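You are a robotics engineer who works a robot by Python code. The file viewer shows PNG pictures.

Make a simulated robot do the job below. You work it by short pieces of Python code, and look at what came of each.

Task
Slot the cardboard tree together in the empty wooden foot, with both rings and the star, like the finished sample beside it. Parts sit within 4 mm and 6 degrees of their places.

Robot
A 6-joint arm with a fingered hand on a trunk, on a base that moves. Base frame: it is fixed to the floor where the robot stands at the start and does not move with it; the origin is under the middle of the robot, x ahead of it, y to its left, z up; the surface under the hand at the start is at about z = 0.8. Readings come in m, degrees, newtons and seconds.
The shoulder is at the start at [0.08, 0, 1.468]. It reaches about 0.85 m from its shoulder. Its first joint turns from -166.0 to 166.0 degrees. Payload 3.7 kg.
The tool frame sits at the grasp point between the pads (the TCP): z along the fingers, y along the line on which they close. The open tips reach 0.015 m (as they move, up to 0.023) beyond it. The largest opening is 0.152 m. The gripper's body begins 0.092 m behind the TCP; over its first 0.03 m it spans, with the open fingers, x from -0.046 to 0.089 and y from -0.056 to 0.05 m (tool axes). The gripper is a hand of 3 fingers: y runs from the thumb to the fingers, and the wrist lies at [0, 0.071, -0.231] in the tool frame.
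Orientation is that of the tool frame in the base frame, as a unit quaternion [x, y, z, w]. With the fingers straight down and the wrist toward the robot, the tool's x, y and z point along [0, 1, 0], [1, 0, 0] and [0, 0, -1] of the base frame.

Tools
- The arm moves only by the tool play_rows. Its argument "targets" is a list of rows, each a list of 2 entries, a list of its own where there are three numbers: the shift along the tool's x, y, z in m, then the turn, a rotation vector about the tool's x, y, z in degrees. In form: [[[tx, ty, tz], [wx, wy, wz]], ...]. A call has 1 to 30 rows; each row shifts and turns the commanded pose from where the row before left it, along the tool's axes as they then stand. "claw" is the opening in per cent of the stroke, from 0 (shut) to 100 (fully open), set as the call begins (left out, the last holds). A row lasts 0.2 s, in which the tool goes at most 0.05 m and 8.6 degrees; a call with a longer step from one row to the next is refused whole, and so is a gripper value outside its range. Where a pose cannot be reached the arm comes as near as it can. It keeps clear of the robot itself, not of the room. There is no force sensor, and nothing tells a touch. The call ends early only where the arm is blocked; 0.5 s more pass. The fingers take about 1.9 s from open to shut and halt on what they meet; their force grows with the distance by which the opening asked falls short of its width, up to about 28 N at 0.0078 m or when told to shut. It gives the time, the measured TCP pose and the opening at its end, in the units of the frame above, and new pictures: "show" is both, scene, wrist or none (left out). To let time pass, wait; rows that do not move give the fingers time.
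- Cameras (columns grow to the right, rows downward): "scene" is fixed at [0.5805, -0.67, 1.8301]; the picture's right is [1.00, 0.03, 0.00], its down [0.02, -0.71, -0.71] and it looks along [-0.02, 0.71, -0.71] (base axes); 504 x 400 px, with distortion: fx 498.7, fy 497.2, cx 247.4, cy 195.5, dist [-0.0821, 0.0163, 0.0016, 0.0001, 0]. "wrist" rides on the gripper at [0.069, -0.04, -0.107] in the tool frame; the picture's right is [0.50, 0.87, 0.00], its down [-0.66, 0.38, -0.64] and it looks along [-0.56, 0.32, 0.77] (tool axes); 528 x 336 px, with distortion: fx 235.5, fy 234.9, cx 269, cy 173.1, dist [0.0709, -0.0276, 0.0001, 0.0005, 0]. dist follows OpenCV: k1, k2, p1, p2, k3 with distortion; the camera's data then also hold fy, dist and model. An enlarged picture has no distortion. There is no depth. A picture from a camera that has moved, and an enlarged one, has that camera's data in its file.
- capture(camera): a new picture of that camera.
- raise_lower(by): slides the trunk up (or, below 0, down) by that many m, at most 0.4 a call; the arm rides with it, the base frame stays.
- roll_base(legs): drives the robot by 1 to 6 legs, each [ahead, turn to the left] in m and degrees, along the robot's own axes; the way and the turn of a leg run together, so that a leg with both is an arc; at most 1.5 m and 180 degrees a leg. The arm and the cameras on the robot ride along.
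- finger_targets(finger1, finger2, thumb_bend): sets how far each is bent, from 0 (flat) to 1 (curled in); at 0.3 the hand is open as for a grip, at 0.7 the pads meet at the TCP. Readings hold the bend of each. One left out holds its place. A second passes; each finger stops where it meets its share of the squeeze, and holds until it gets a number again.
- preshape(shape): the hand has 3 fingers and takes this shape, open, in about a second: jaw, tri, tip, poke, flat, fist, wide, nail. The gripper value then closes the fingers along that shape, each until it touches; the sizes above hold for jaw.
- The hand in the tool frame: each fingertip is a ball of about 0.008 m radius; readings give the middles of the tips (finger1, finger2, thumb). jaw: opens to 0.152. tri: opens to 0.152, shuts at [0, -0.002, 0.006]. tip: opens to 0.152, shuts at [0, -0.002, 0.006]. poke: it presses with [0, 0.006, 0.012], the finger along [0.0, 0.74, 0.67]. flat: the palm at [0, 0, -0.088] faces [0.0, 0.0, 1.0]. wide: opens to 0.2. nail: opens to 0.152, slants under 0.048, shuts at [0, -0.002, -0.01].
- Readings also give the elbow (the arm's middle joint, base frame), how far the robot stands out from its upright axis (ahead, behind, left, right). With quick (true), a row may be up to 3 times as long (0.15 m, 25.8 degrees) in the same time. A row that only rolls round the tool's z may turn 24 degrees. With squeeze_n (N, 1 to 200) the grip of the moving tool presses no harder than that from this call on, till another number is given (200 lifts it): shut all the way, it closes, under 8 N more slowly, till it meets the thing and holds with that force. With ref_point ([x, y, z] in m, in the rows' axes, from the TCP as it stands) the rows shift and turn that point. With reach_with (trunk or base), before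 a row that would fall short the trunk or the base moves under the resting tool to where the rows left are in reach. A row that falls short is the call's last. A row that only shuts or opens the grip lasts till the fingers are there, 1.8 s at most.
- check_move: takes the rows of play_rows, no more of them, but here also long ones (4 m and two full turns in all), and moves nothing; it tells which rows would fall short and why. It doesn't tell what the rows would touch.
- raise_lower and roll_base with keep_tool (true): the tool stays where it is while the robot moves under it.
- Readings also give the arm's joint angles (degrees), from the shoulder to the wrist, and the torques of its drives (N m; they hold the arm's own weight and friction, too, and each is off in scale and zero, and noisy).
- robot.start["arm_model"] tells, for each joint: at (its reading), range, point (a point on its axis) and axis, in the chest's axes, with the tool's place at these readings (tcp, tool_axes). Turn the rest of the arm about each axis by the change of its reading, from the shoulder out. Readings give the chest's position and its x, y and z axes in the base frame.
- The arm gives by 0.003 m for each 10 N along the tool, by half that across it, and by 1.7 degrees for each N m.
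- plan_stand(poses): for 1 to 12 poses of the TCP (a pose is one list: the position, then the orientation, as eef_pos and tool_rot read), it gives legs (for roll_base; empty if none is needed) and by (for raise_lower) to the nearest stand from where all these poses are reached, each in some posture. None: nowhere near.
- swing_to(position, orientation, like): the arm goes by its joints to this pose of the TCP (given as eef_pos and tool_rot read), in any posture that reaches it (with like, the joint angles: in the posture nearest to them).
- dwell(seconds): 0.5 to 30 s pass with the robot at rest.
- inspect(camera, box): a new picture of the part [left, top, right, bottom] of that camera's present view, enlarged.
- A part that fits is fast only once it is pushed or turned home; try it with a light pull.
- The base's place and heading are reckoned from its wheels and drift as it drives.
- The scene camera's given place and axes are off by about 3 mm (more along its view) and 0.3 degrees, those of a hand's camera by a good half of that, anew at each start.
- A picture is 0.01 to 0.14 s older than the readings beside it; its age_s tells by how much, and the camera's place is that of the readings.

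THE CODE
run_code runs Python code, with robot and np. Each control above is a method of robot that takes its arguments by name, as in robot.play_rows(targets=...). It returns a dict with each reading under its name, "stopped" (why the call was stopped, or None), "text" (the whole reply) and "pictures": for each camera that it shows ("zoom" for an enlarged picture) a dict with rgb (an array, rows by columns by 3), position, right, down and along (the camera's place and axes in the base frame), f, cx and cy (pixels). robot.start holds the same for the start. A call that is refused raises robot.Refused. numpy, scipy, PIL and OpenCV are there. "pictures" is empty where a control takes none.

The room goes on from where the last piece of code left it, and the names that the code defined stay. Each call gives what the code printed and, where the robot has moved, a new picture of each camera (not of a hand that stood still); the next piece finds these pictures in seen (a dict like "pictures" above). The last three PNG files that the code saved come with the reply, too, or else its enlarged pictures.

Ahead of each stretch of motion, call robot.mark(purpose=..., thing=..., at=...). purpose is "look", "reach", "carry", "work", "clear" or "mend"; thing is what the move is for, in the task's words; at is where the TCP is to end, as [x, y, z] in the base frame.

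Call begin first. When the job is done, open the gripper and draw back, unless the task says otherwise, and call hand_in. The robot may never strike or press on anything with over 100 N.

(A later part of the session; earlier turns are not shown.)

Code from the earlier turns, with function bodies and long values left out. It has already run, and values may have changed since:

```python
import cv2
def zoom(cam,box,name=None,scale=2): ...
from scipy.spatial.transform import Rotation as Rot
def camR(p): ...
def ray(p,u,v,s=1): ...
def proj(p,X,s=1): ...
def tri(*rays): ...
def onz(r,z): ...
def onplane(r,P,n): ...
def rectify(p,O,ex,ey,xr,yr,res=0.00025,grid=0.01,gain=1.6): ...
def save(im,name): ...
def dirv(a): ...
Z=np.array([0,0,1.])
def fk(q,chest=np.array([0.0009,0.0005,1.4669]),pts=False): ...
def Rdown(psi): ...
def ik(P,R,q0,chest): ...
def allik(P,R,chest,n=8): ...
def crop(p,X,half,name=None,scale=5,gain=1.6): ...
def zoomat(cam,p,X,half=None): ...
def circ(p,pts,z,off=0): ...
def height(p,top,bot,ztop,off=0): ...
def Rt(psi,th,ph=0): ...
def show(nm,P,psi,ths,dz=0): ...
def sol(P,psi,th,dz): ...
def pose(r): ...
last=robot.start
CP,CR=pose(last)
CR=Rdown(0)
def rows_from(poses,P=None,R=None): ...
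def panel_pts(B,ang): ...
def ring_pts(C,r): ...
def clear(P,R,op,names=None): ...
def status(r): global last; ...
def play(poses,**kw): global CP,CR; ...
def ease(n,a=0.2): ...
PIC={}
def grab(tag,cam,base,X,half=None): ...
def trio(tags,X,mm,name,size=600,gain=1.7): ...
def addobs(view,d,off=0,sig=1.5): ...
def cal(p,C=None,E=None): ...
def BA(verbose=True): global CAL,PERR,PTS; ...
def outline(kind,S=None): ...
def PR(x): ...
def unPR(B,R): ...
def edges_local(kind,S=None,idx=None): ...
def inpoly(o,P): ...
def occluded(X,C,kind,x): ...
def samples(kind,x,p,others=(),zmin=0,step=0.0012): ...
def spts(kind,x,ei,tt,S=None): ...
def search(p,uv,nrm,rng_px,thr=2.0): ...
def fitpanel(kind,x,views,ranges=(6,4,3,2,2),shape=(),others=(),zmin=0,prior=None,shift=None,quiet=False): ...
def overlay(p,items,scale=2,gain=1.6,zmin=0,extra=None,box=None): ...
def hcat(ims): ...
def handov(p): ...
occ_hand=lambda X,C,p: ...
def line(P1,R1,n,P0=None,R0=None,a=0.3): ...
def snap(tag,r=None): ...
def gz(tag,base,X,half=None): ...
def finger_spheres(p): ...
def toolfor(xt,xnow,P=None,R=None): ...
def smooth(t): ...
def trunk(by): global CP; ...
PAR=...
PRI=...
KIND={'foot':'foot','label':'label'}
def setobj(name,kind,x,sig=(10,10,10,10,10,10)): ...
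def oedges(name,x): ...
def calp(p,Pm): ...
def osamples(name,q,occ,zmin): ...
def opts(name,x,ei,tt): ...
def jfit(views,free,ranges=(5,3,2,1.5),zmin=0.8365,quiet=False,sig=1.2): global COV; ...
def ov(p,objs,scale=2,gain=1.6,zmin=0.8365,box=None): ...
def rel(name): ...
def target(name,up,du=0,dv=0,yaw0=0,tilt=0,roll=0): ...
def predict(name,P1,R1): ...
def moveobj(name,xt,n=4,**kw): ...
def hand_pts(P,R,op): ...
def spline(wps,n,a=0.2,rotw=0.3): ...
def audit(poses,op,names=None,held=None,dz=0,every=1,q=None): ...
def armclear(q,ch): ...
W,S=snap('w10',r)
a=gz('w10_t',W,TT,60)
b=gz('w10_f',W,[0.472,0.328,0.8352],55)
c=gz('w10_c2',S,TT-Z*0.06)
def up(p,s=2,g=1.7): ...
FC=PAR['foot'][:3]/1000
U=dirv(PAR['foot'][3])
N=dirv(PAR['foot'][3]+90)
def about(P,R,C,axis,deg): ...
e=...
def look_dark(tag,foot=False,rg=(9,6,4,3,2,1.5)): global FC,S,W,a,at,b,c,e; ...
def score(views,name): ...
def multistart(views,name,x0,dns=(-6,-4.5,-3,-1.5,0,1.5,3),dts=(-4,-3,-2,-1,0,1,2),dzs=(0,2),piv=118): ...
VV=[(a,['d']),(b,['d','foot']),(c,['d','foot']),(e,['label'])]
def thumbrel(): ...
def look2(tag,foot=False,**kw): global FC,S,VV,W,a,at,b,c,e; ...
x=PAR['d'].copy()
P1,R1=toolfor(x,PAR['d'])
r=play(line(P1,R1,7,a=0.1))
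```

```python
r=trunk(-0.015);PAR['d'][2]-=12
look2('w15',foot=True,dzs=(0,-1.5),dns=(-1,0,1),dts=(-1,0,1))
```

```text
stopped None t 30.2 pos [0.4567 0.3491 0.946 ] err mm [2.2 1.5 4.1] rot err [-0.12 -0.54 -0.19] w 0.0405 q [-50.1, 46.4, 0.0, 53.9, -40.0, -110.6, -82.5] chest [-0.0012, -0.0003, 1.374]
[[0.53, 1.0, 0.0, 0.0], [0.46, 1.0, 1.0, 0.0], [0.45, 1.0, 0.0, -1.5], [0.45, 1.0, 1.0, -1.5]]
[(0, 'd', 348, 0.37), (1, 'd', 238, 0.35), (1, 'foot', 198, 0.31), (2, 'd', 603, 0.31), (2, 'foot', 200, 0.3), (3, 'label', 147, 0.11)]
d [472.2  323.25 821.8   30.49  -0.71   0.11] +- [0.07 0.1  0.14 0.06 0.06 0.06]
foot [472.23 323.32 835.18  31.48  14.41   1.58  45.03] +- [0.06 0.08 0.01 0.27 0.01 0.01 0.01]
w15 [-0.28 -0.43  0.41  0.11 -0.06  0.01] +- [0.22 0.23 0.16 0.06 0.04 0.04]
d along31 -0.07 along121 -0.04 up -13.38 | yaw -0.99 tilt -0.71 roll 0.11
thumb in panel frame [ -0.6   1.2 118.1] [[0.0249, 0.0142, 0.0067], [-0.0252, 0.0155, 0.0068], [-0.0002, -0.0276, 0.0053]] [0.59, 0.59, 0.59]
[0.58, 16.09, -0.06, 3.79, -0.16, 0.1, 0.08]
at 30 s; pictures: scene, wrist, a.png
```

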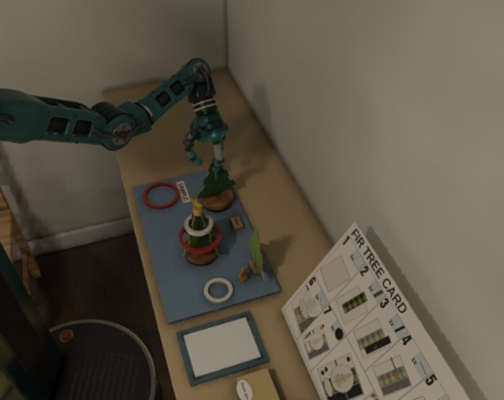

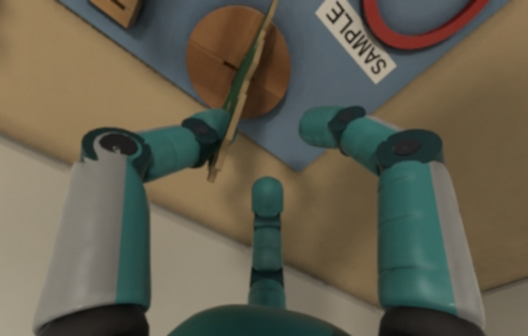

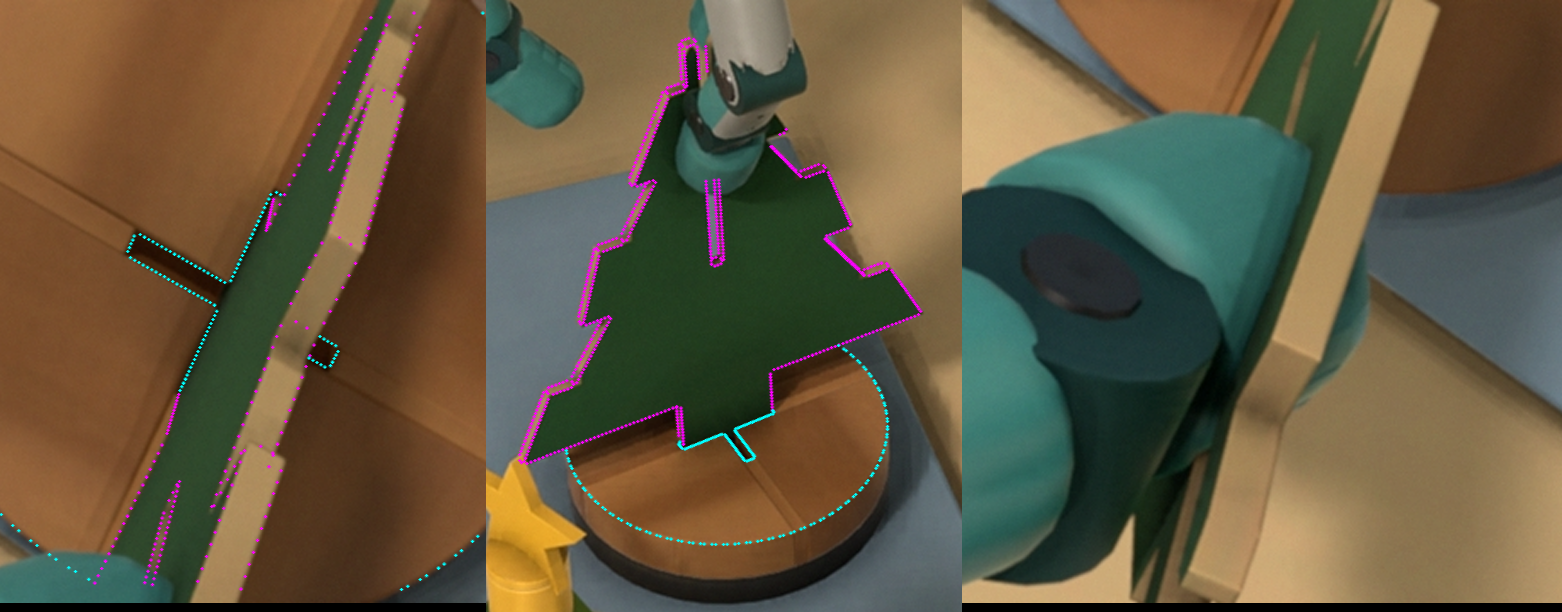

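```python
def pry(deg,down=0.0,back=0.0,n=4,hp=0.130):
    C=np.r_[PAR['foot'][:2]/1000,0.8213+hp]
    poses=[]
    for t in ease(n,0.2):
        P,R=about(CP,CR,C,U,deg*t);poses.append((P-Z*down*t-N*back*t,R))
    q,e=ik(*poses[-1],last['joint angles'],np.array(last['chest position']));print(np.round(q),e);assert e<3e-4
    return play(poses)
r=pry(-6,0.002,0.002)
look2('w16',foot=True,dns=(-1,0,1),dts=(-2,-1,0,1,2),piv=0)
```

```text
[ -52.   48.    0.   47.  -44. -109.  -79.] 1.3030371410075317e-08
stopped None t 31.3 pos [0.4579 0.3462 0.9417] err mm [1.8 1.3 4.9] rot err [-0.19 -0.47  0.13] w 0.0421 q [-52.2, 48.5, 0.0, 47.0, -44.8, -109.4, -79.8] chest [-0.0015, -0.0005, 1.374]
[[0.81, 0.0, 2.0, 0.0], [0.47, -1.0, 1.0, 0.0], [0.42, 1.0, 2.0, 0.0], [0.42, 1.0, 1.0, 0.0]]
[(0, 'd', 367, 0.29), (1, 'd', 244, 0.24), (1, 'foot', 214, 0.28), (2, 'd', 525, 0.31), (2, 'foot', 154, 0.39), (3, 'label', 146, 0.11)]
d [472.83 322.38 821.84  29.9    0.98   0.15] +- [0.09 0.11 0.15 0.06 0.06 0.07]
foot [472.18 323.41 835.18  30.82  14.41   1.58  45.03] +- [0.06 0.09 0.01 0.23 0.01 0.01 0.01]
w16 [-0.93  0.04 -0.82  0.05  0.05 -0.01] +- [0.25 0.26 0.17 0.07 0.05 0.05]
d along31 0.02 along121 -1.21 up -13.34 | yaw -0.92 tilt 0.98 roll 0.15
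thumb in panel frame [ -1.1  -0.2 116.9] [[0.0249, 0.0142, 0.0067], [-0.0252, 0.0155, 0.0068], [-0.0001, -0.0294, 0.0066]] [0.59, 0.59, 0.59]
[0.77, 14.19, -0.09, 3.29, 0.08, 0.13, 0.12]
at 31 s; pictures: scene, wrist, a.png
```

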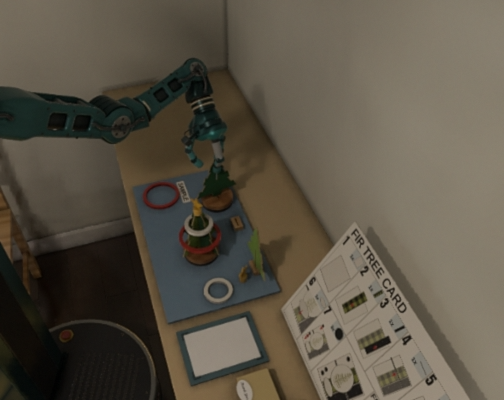

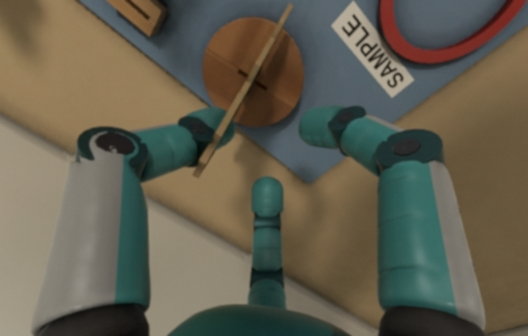

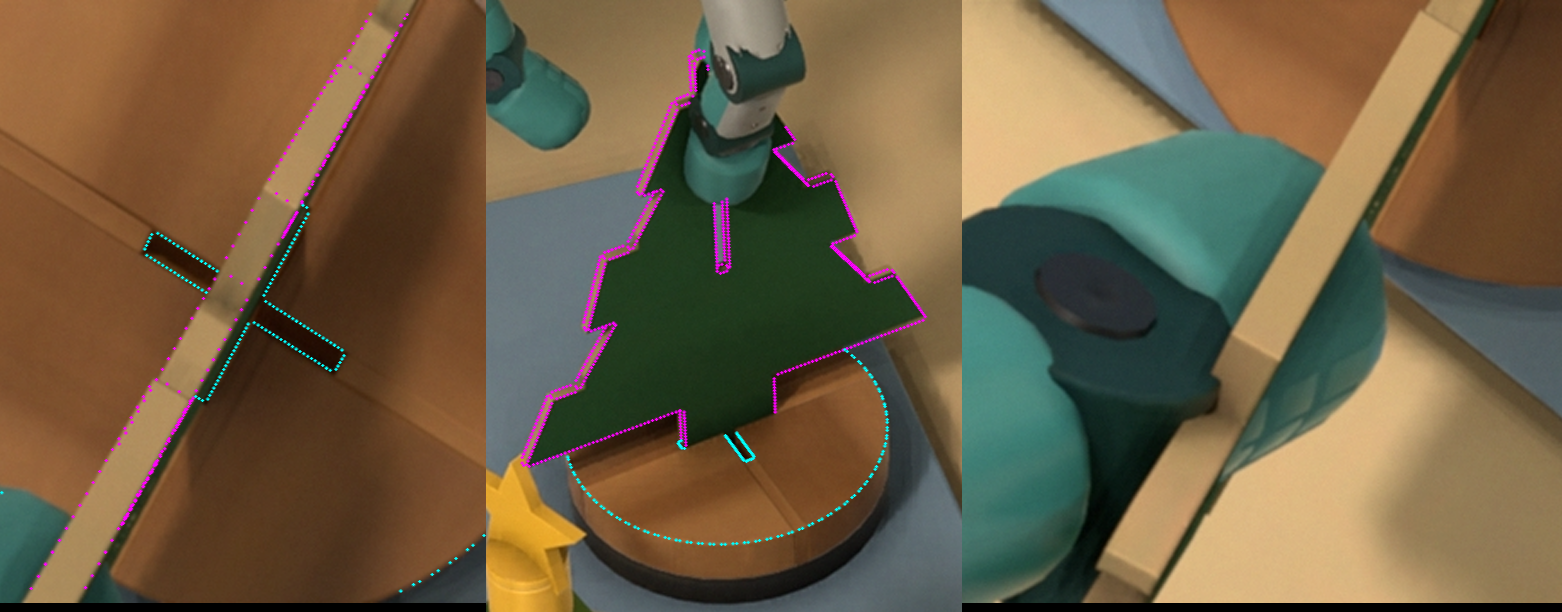

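```python
def cmp(t1,t2,X,mm,name='a.png',size=600):
    A,B=trio([t1,t2],X,mm,None,size)
    D=np.clip(128+3*(B['rgb'].astype(float)-A['rgb'].astype(float)),0,255).astype(np.uint8)
    save(hcat([A['rgb'],B['rgb'],D]),name)
cmp('w14_c','w16_c',FC+Z*0.0,55)
cmp('w14_c','w16_c',FC+Z*0.10,35,'b.png')
```

```text
at 31 s; pictures: a.png, b.png
```

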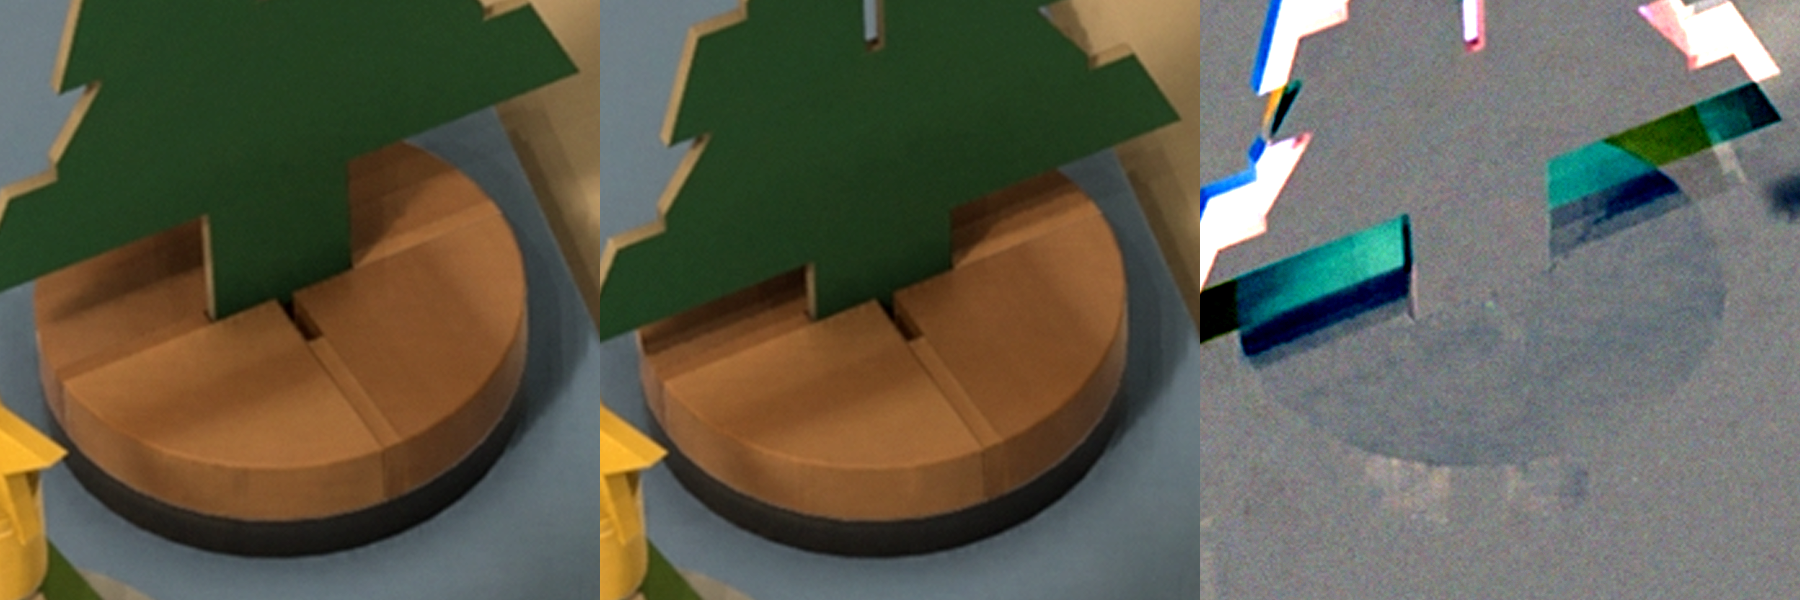

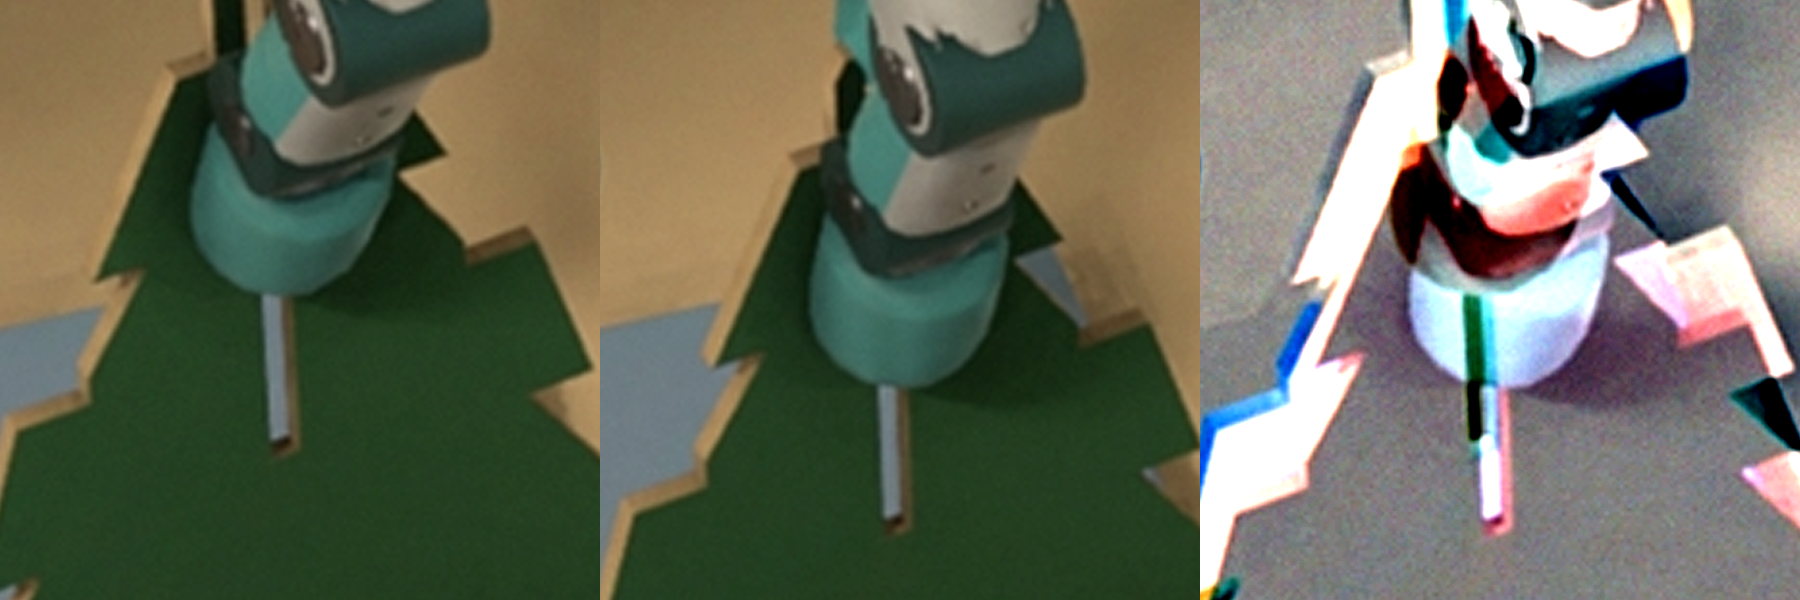

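```python
r=pry(-6,0.003,-0.001,n=5)
look2('w17',foot=False,dns=(-0.5,0,1),dts=(-2,-1,0,1),piv=0)
cmp('w16_c','w17_c',FC+Z*0.10,35,'b.png')
```

```text
[ -54.   52.    0.   35.  -48. -107.  -74.] 2.614213389561467e-09
stopped None t 32.8 pos [0.4573 0.3452 0.938 ] err mm [0.8 0.9 6.9] rot err [-0.22 -0.64  0.12] w 0.0427 q [-54.3, 52.1, 0.0, 36.2, -48.9, -107.5, -74.4] chest [-0.0017, -0.0006, 1.3739]
[[0.62, 0.0, 1.0, 0.0], [0.5, 1.0, 1.0, 0.0], [0.45, -0.5, 0.0, 0.0], [0.41, 0.0, 0.0, 0.0]]
[(0, 'd', 352, 0.4), (1, 'd', 242, 0.37), (1, 'foot', 168, 0.34), (2, 'd', 575, 0.26), (2, 'foot', 157, 0.41), (3, 'label', 144, 0.1)]
d [472.23 323.37 821.87  30.77   2.15   0.2 ] +- [0.08 0.07 0.1  0.05 0.05 0.06]
w17 [ 0.28  0.46  0.85 -0.03 -0.    0.12] +- [0.2  0.22 0.14 0.06 0.04 0.04]
d along31 0.02 along121 -0.05 up -13.31 | yaw -0.05 tilt 2.15 roll 0.20
thumb in panel frame [ -1.6   1.8 115.1] [[0.0249, 0.0142, 0.0067], [-0.0252, 0.0155, 0.0068], [-0.0001, -0.0294, 0.0066]] [0.59, 0.59, 0.58]
[0.99, 13.38, -0.18, 3.26, 0.45, 0.26, 0.05]
at 33 s; pictures: scene, wrist, a.png, b.png
```

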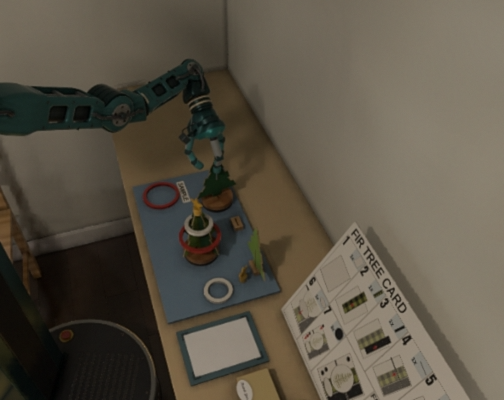

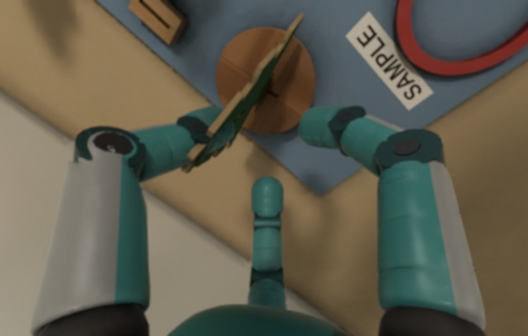

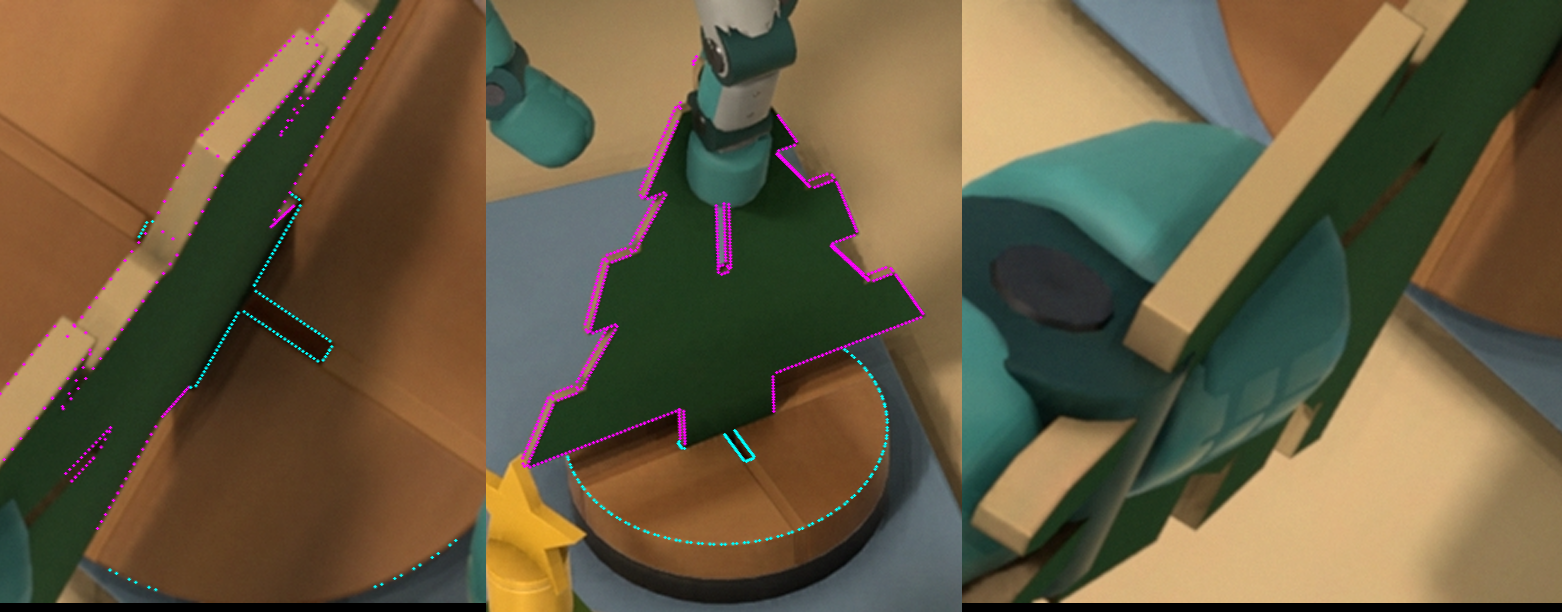

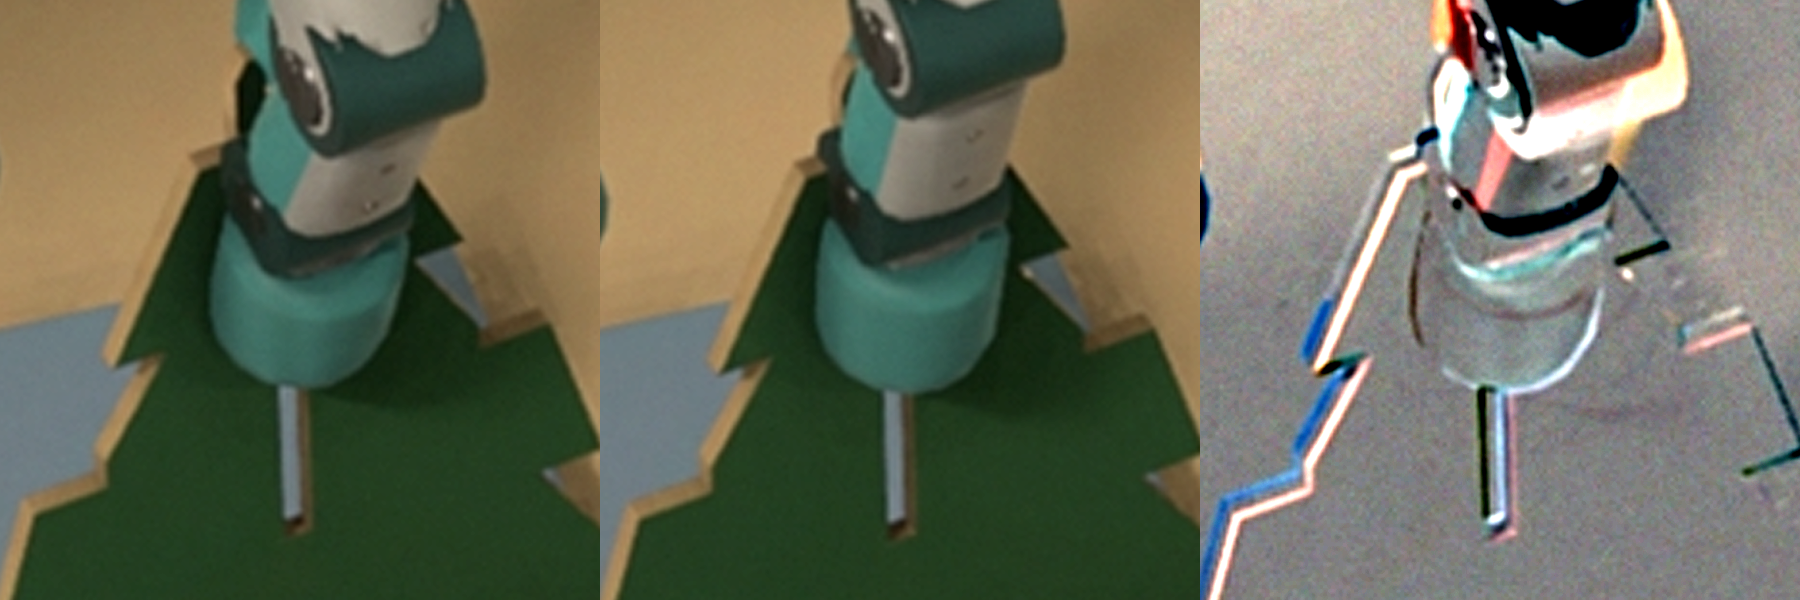

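```python
r=robot.dwell(seconds=5.0);status(r)
look2('w18',foot=False,dns=(0,),dts=(-1,0,1),piv=0)
A,B=PIC['w17_t'],PIC['w18_t']
save(hcat([up(A,1.6)[:,100:750],up(B,1.6)[:,100:750]]),'b.png')
cmp('w17_c','w18_c',FC+Z*0.10,35,'c.png')
```

```text
stopped None t 37.8 pos [0.4573 0.345  0.9383] err mm [0.8 0.7 7.2] rot err [-0.22 -0.65  0.01] w 0.0413 q [-54.3, 52.1, 0.0, 36.2, -49.0, -107.5, -74.4] chest [-0.0013, -0.0017, 1.3738]
[[0.84, 0.0, 0.0, 0.0], [0.4, 0.0, 1.0, 0.0], [0.35, 0.0, -1.0, 0.0]]
[(0, 'd', 344, 0.4), (1, 'd', 233, 0.37), (1, 'foot', 160, 0.26), (2, 'd', 573, 0.26), (2, 'foot', 155, 0.4), (3, 'label', 143, 0.1)]
d [472.28 323.36 821.85  30.77   2.01   0.15] +- [0.08 0.07 0.1  0.05 0.05 0.06]
w18 [ 0.28  0.48  0.84 -0.03 -0.    0.11] +- [0.2  0.22 0.13 0.06 0.04 0.04]
d along31 0.06 along121 -0.08 up -13.32 | yaw -0.05 tilt 2.01 roll 0.15
thumb in panel frame [ -1.9   1.9 115.3] [[0.0249, 0.0142, 0.0067], [-0.0252, 0.0155, 0.0068], [0.0001, -0.0289, 0.0067]] [0.59, 0.59, 0.59]
[0.81, 13.14, -0.24, 2.87, 0.64, 0.35, 0.06]
at 38 s; pictures: scene, wrist, a.png, b.png, c.png
```

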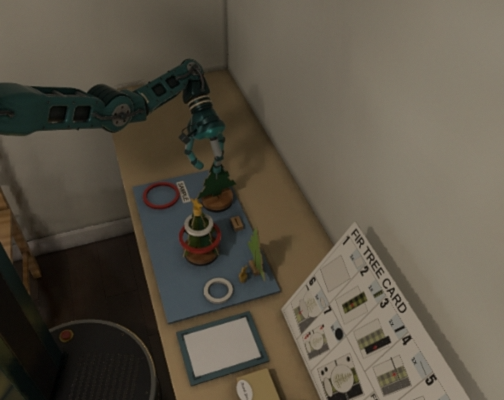

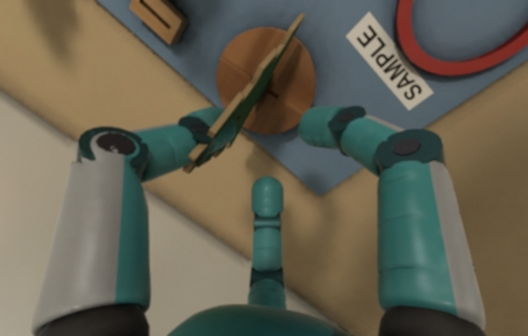

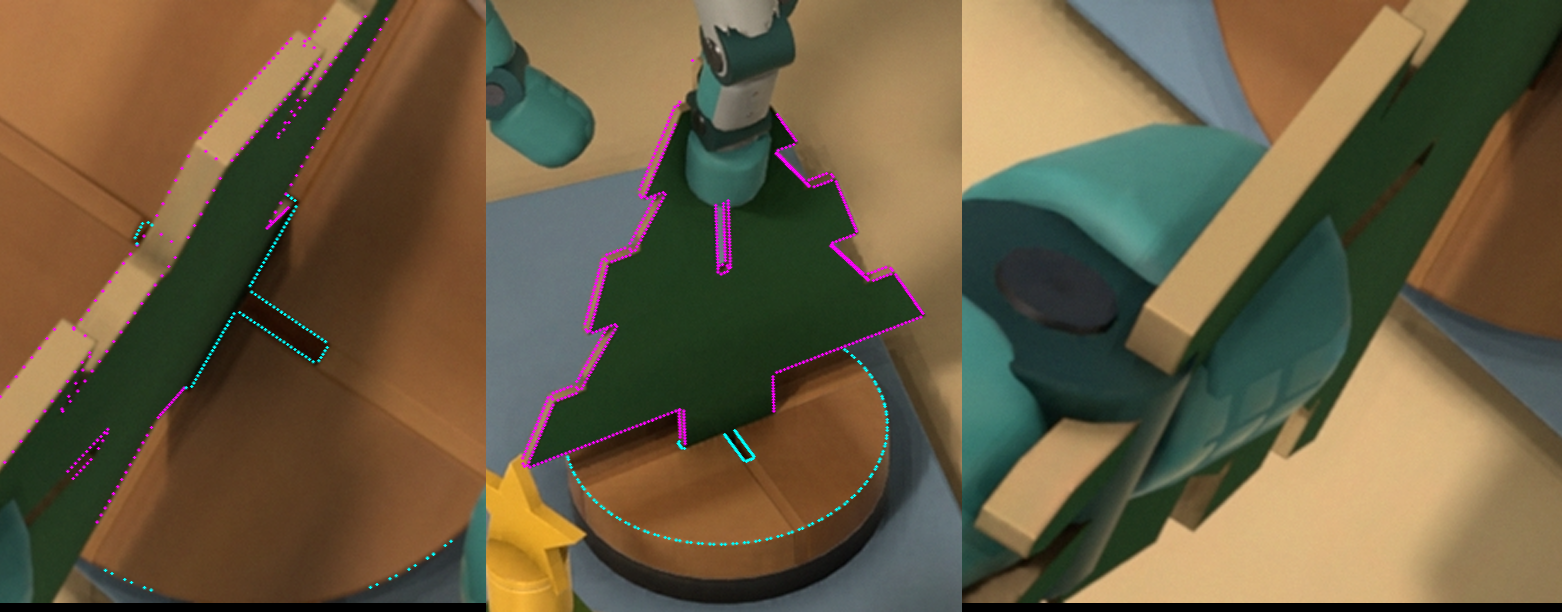

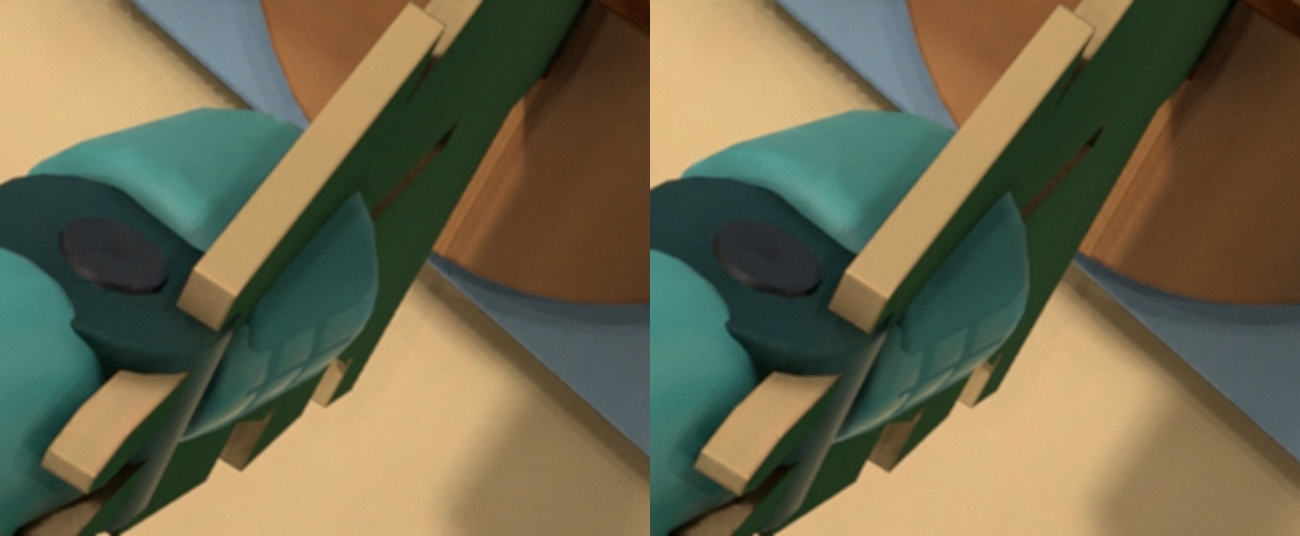

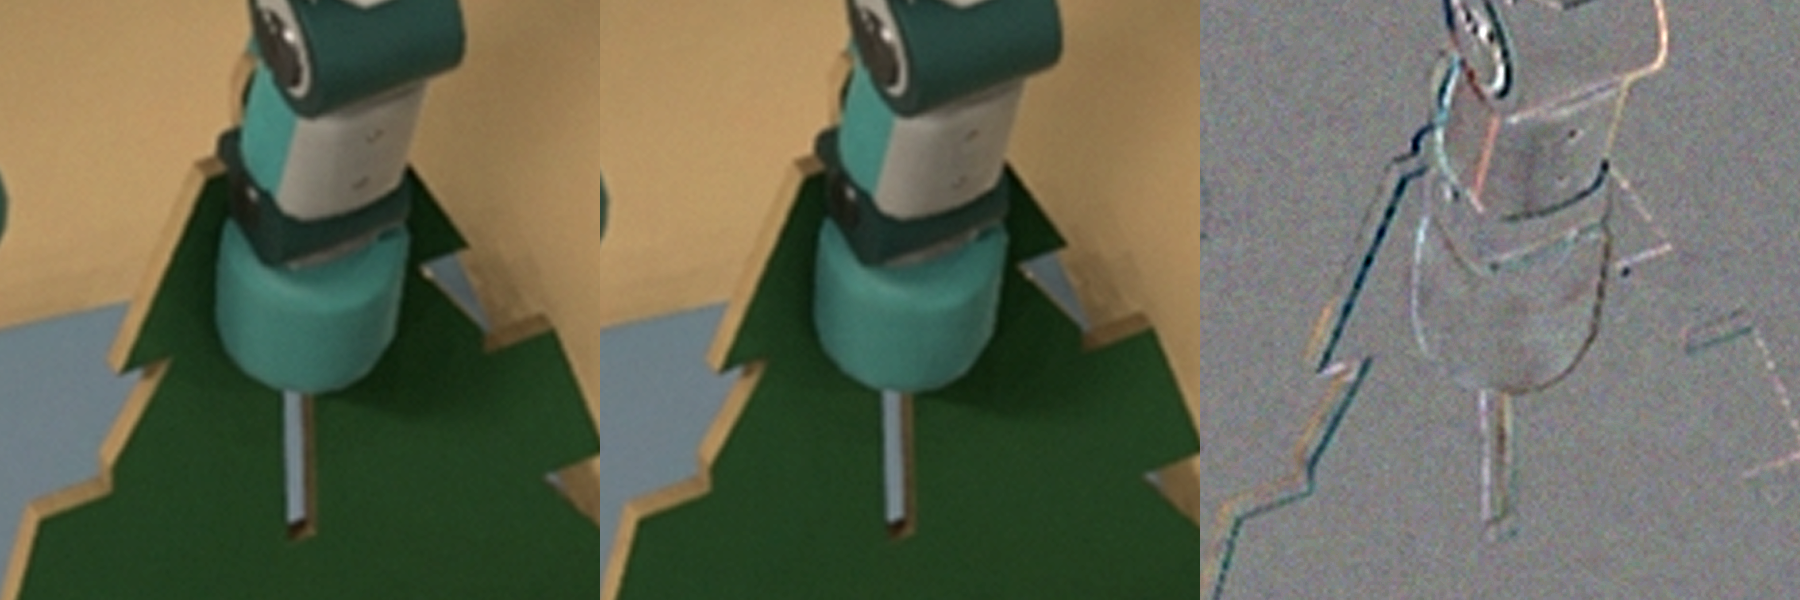

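```python
def wiggle(lean=0,yaw=0,down=0.0,back=0.0,side=0.0,n=6,roll=0):
    B,Rp=PR(PAR['d']);C=B+Rp@[0,0,0.116]
    P,R=pose(last);C=C+(CP-P)*[0,0,1]
    poses=[]
    for t in ease(n,0.2):
        P,R=about(CP,CR,C,U,lean*t);P,R=about(P,R,C,Z,yaw*t);P,R=about(P,R,C,N,roll*t);poses.append((P-Z*down*t-N*back*t+U*side*t,R))
    q,e=ik(*poses[-1],last['joint angles'],np.array(last['chest position']));print(np.round(q),e);assert e<3e-4
    return play(poses)
r=wiggle(lean=6,yaw=20,back=0.002,n=7)
look2('w19',foot=True,dns=(-1,0,1),dts=(-3,-2,-1,0,1,2),piv=0)
cmp('w18_c','w19_c',FC+Z*0.05,75,'b.png')
```

```text
[ -53.   38.    0.   66.  -47. -102. -100.] 6.858269901326258e-10
stopped None t 39.4 pos [0.4535 0.339  0.9418] err mm [3.  4.2 7.6] rot err [ 0.64 -1.62  0.23] w 0.0427 q [-53.1, 37.6, 0.0, 68.3, -47.5, -101.9, -100.2] chest [-0.001, -0.0012, 1.3739]
[[0.54, 1.0, 2.0, 0.0], [0.43, 0.0, 1.0, 0.0], [0.4, -1.0, 1.0, 0.0], [0.35, -1.0, 0.0, 0.0]]
[(0, 'd', 352, 0.39), (1, 'd', 297, 0.29), (1, 'foot', 138, 0.3), (2, 'd', 604, 0.29), (2, 'foot', 159, 0.31), (3, 'label', 91, 0.09)]
d [471.89 322.95 822.75  31.19   3.3    2.28] +- [0.08 0.19 0.2  0.06 0.07 0.07]
foot [472.31 322.83 835.18  30.75  14.41   1.58  45.03] +- [0.08 0.13 0.01 0.37 0.01 0.01 0.01]
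w19 [ 0.58 -0.85  0.44  0.3  -0.13  0.32] +- [0.21 0.26 0.19 0.07 0.04 0.06]
d along31 -0.31 along121 0.32 up -12.43 | yaw 0.44 tilt 3.30 roll 2.28
thumb in panel frame [ -2.1  -0.5 116.1] [[0.0249, 0.0142, 0.0067], [-0.0252, 0.0155, 0.0068], [-0.0004, -0.0319, 0.0054]] [0.59, 0.59, 0.58]
[1.39, 8.71, -0.16, 2.0, 0.58, -1.14, -0.86]
at 39 s; pictures: scene, wrist, a.png, b.png
```

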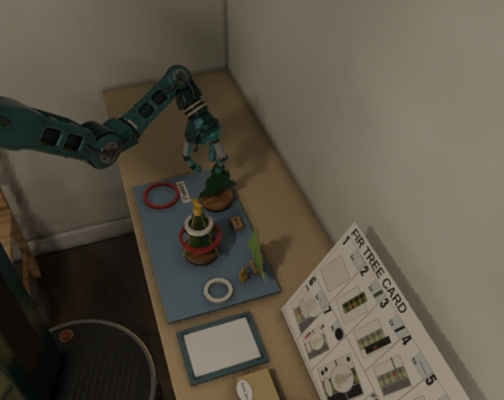

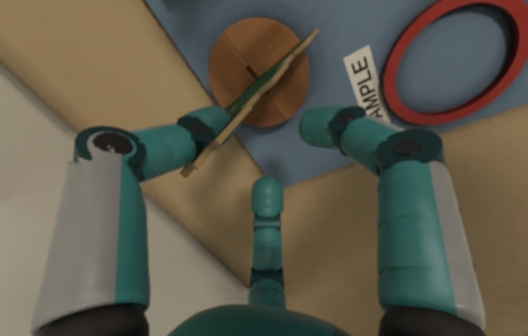

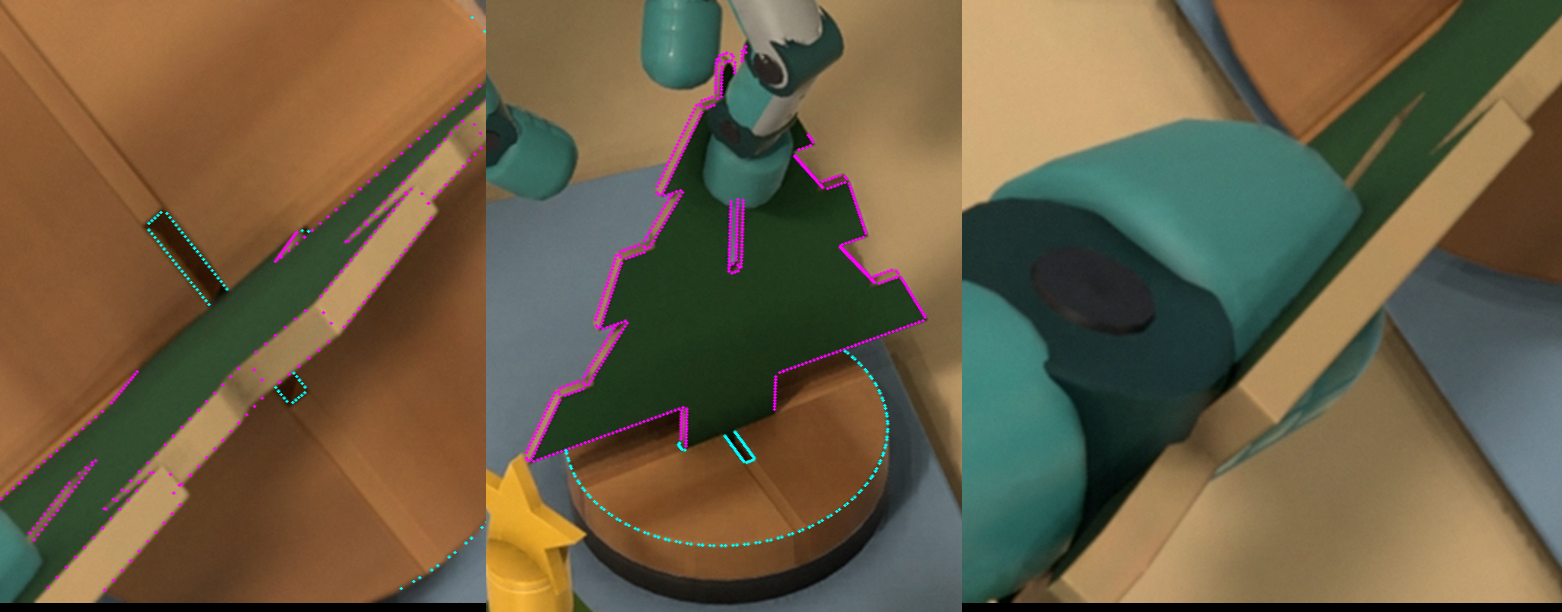

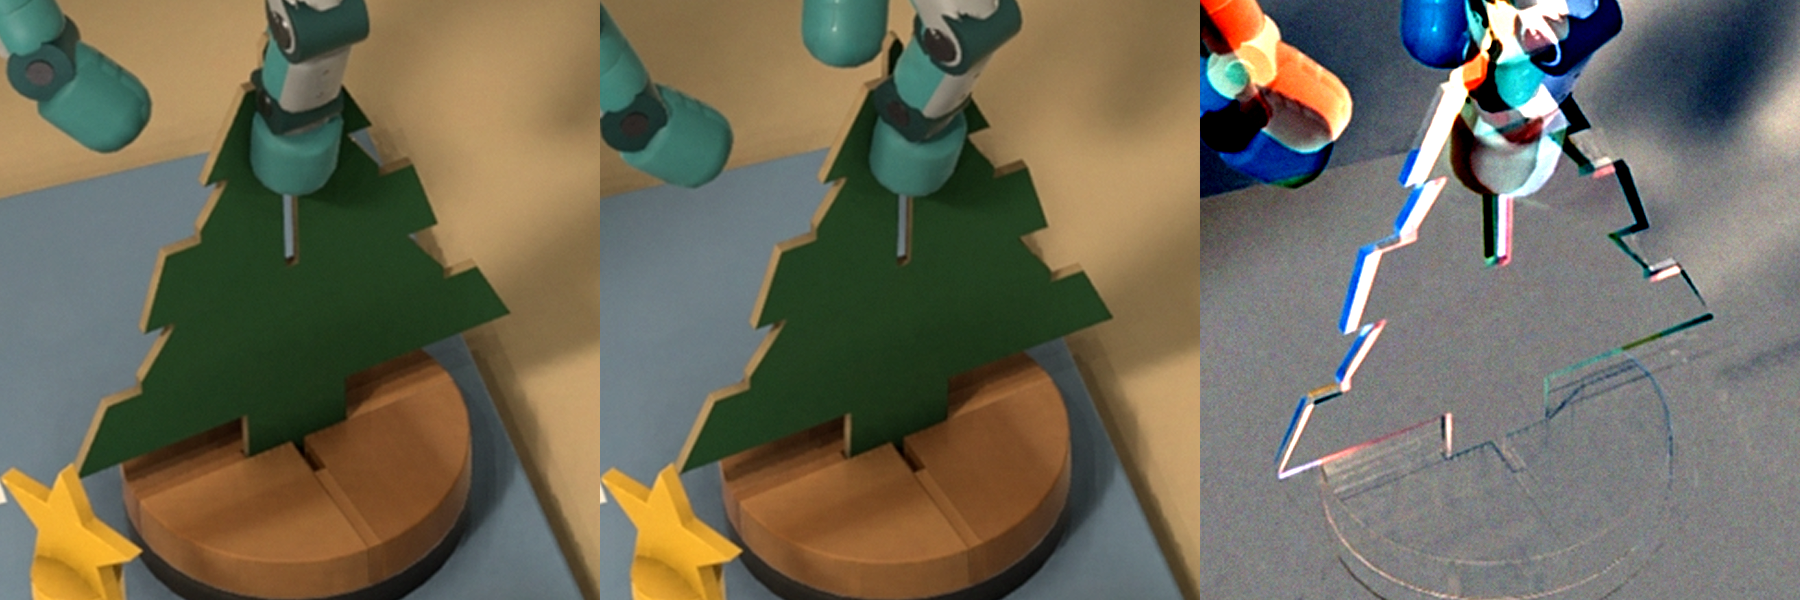

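```python
HIST={'w10':[475.64,317.25,880.11,29.96,-4.56,0.64],'w11':[473.45,321.58,838.77,30.56,-0.78,-0.01],'w12':[473.77,321.43,835.84,30.97,-1.25,-0.03],'w13':[472.68,323.73,836.41,31.12,0.19,-0.11],'w14':[472.24,323.5,833.25,30.52,0.28,-0.07],'w15':[472.2,323.25,821.8,30.49,-0.71,0.11],'w16':[472.83,322.38,821.84,29.9,0.98,0.15],'w17':[472.23,323.37,821.87,30.77,2.15,0.2],'w18':[472.28,323.36,821.85,30.77,2.01,0.15],'w19':PAR['d'].copy()}
ms=[];mr=[]
for t in ('w0_foot','w1_foot','w2_a','w3_a','w4_a','w5_a','w6_a','w7_a','w8_a','w9_a'):
    p=PIC[t];P,R=p['tool'];ms.append(R.T@(p['position']-P));mr.append(R.T@camR(p).T)
MP=np.mean(ms,0);MR=Rot.from_matrix(mr).mean().as_matrix();print(MP,np.std(ms,0))
def truetool(p):
    q=cal(p,{'wrist':np.zeros(6)},{p['pose']:PAR[p['pose']]});R=camR(q).T@MR.T;return q['position']-R@MP,R
def hub(p):
    im=cv2.GaussianBlur(p['rgb'].astype(float),(0,0),1.5);m=((im[...,0]>0.8*im[...,1])&(im[...,2]>0.85*im[...,1])&(im.sum(2)<150)&(im.sum(2)>40)).astype(np.uint8)
    m=cv2.morphologyEx(m,cv2.MORPH_OPEN,np.ones((7,7),np.uint8));n,l,st,ce=cv2.connectedComponentsWithStats(m)
    k=min([i for i in range(1,n) if st[i,4]>600],key=lambda i:np.linalg.norm(ce[i]-[145,160]));return ce[k],st[k,4]
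def thumbinfo(t,x):
    p=PIC[t+'_t'];P,R=truetool(p);uv,ar=hub(p);H=onplane(ray(calp(p,PAR),*uv),P+R[:,0]*0.010,R[:,0])-R[:,0]*0.010;Ht=R.T@(H-P);B,Rp=PR(x)
    tip=P+R@(Ht+np.array([0,0.0135,0.0185]))
    print(t,'hub tool',np.round(Ht*1000,1),ar,'hub panel',np.round(Rp.T@(H-B)*1000,1),'tip(est) panel',np.round(Rp.T@(tip-B)*1000,1),'tip(read)',np.round(Rp.T@(P+R@p['tips'][2]-B)*1000,1),'tool z in panel',np.round(np.degrees(np.arcsin((Rp.T@R[:,2])[:2])),1))
for t,x in HIST.items(): thumbinfo(t,x)
```

```text
[ 0.0682 -0.0405 -0.1078] [0.0012 0.001  0.0014]
w10 hub tool [ -0.  -40.7 -18.2] 2226 hub panel [  0.1 -11.4 142. ] tip(est) panel [ -0.4   2.1 123.5] tip(read) [ -0.2   0.3 117. ] tool z in panel [-1.1 -0. ]
w11 hub tool [  0.  -41.4 -18.4] 2231 hub panel [  0.  -11.5 142.1] tip(est) panel [ -0.4   2.1 123.7] tip(read) [ -1.3  -0.3 117.8] tool z in panel [-1.1  0.3]
w12 hub tool [  0.  -40.5 -17.9] 2096 hub panel [  0.1 -11.7 141.3] tip(est) panel [ -0.4   2.3 123.3] tip(read) [ -1.2   0.7 117.1] tool z in panel [-1.   1.7]
w13 hub tool [ -0.  -41.6 -18.6] 2228 hub panel [  0.2 -11.5 141.4] tip(est) panel [ -0.3   2.1 123. ] tip(read) [ -1.   -0.4 116.2] tool z in panel [-1.1  0.3]
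w14 hub tool [ -0.  -41.5 -18.6] 2159 hub panel [  0.1 -11.5 142. ] tip(est) panel [ -0.4   2.  123.5] tip(read) [ -1.1  -0.6 116.6] tool z in panel [-1.  0.]
w15 hub tool [ -0.  -39.7 -18.2] 2050 hub panel [  0.1 -12.1 141. ] tip(est) panel [ -0.3   1.7 122.7] tip(read) [ -0.1   0.4 117.6] tool z in panel [-0.7  0.9]
w16 hub tool [ -0.  -41.1 -18.2] 2121 hub panel [  0.4  -8.4 141.6] tip(est) panel [ -0.1   2.8 121.7] tip(read) [ -0.    0.3 115.6] tool z in panel [-0.7 -6.7]
w17 hub tool [  0.  -41.6 -18.3] 2269 hub panel [ -0.   -5.6 142. ] tip(est) panel [ -0.3   3.1 120.8] tip(read) [ -0.2   0.3 114.9] tool z in panel [ -0.6 -13.9]
w18 hub tool [  0. -41. -18.] 2209 hub panel [ -0.   -5.6 141.9] tip(est) panel [ -0.3   3.1 120.7] tip(read) [ -0.5   0.3 115. ] tool z in panel [ -0.6 -13.9]
w19 hub tool [  0.  -41.5 -18.4] 2266 hub panel [  0.3  -6.8 141. ] tip(est) panel [ -2.7   2.8 120.4] tip(read) [ -0.6  -1.5 115.9] tool z in panel [ 4.6 -9.1]
at 39 s; pictures: none, as the robot has not moved
```

```python
TIP=np.array([0,-0.030,0.0065])
def wiggle(lean=0,yaw=0,down=0.0,back=0.0,side=0.0,n=6,roll=0,pre=False):
    C=CP+CR@TIP;poses=[]
    for t in ease(n,0.2):
        P,R=about(CP,CR,C,U,lean*t);P,R=about(P,R,C,Z,yaw*t);P,R=about(P,R,C,N,roll*t);s=min(1,4*t) if pre else t
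        poses.append((P+(-Z*down-N*back+U*side)*s,R))
    q,e=ik(*poses[-1],last['joint angles'],np.array(last['chest position']));print(np.round(q),e);assert e<3e-4
    return play(poses)
def look3(tag,prev,**kw):
    k=dict(foot=True,dns=(-1,0,1),dts=(-4,-3,-2,-1,0,1),piv=0);k.update(kw)
    look2(tag,**k);HIST[tag]=PAR['d'].copy()
    try: thumbinfo(tag,HIST[tag])
    except Exception as ex: print('hub?',ex)
    cmp(prev+'_c',tag+'_c',FC+Z*0.05,75,'b.png')
r=wiggle(yaw=22,down=-0.0015,n=7)
look3('w20','w19')
```

```text
[ -52.   29.    0.   83.  -42.  -92. -121.] 3.5396397097119196e-09
stopped None t 41.3 pos [0.4474 0.3258 0.9415] err mm [2.4 1.3 5.8] rot err [ 0.46 -1.03 -0.31] w 0.0418 q [-52.1, 29.2, 0.0, 83.8, -42.6, -92.2, -120.8] chest [-0.0002, -0.0007, 1.3731]
[[0.18, 1.0, 1.0, 0.0], [0.16, -1.0, 0.0, 0.0], [0.16, 0.0, 1.0, 0.0], [0.15, 0.0, 0.0, 0.0]]
[(0, 'd', 77, 0.3), (1, 'd', 36, 0.42), (1, 'foot', 38, 0.46), (2, 'd', 176, 0.62), (2, 'foot', 56, 0.48), (3, 'label', 47, 0.16)]
d [471.34 323.42 822.21  31.96   4.08   2.62] +- [0.16 0.33 0.41 0.17 0.12 0.15]
foot [471.96 322.04 835.18  32.27  14.41   1.58  45.03] +- [0.2  0.26 0.01 1.18 0.01 0.01 0.01]
w20 [-0.22 -0.01  0.18  0.01 -0.08 -0.  ] +- [0.28 0.32 0.33 0.07 0.06 0.07]
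d along31 0.21 along121 1.50 up -12.97 | yaw -0.31 tilt 4.08 roll 2.62
thumb in panel frame [ -4.8   0.4 117.2] [[0.0249, 0.0142, 0.0067], [-0.0259, 0.0145, 0.0061], [-0.0002, -0.0298, 0.0054]] [0.59, 0.59, 0.59]
[1.24, 9.45, -0.18, 3.04, 0.31, -0.81, -0.39]
w20 hub tool [ -0.  -40.9 -18.2] 2327 hub panel [  0.7  -5.2 143. ] tip(est) panel [ -5.9   1.9 122.3] tip(read) [ -3.6  -0.6 117.7] tool z in panel [ 6.6 -9. ]
at 42 s; pictures: scene, wrist, a.png, b.png
```

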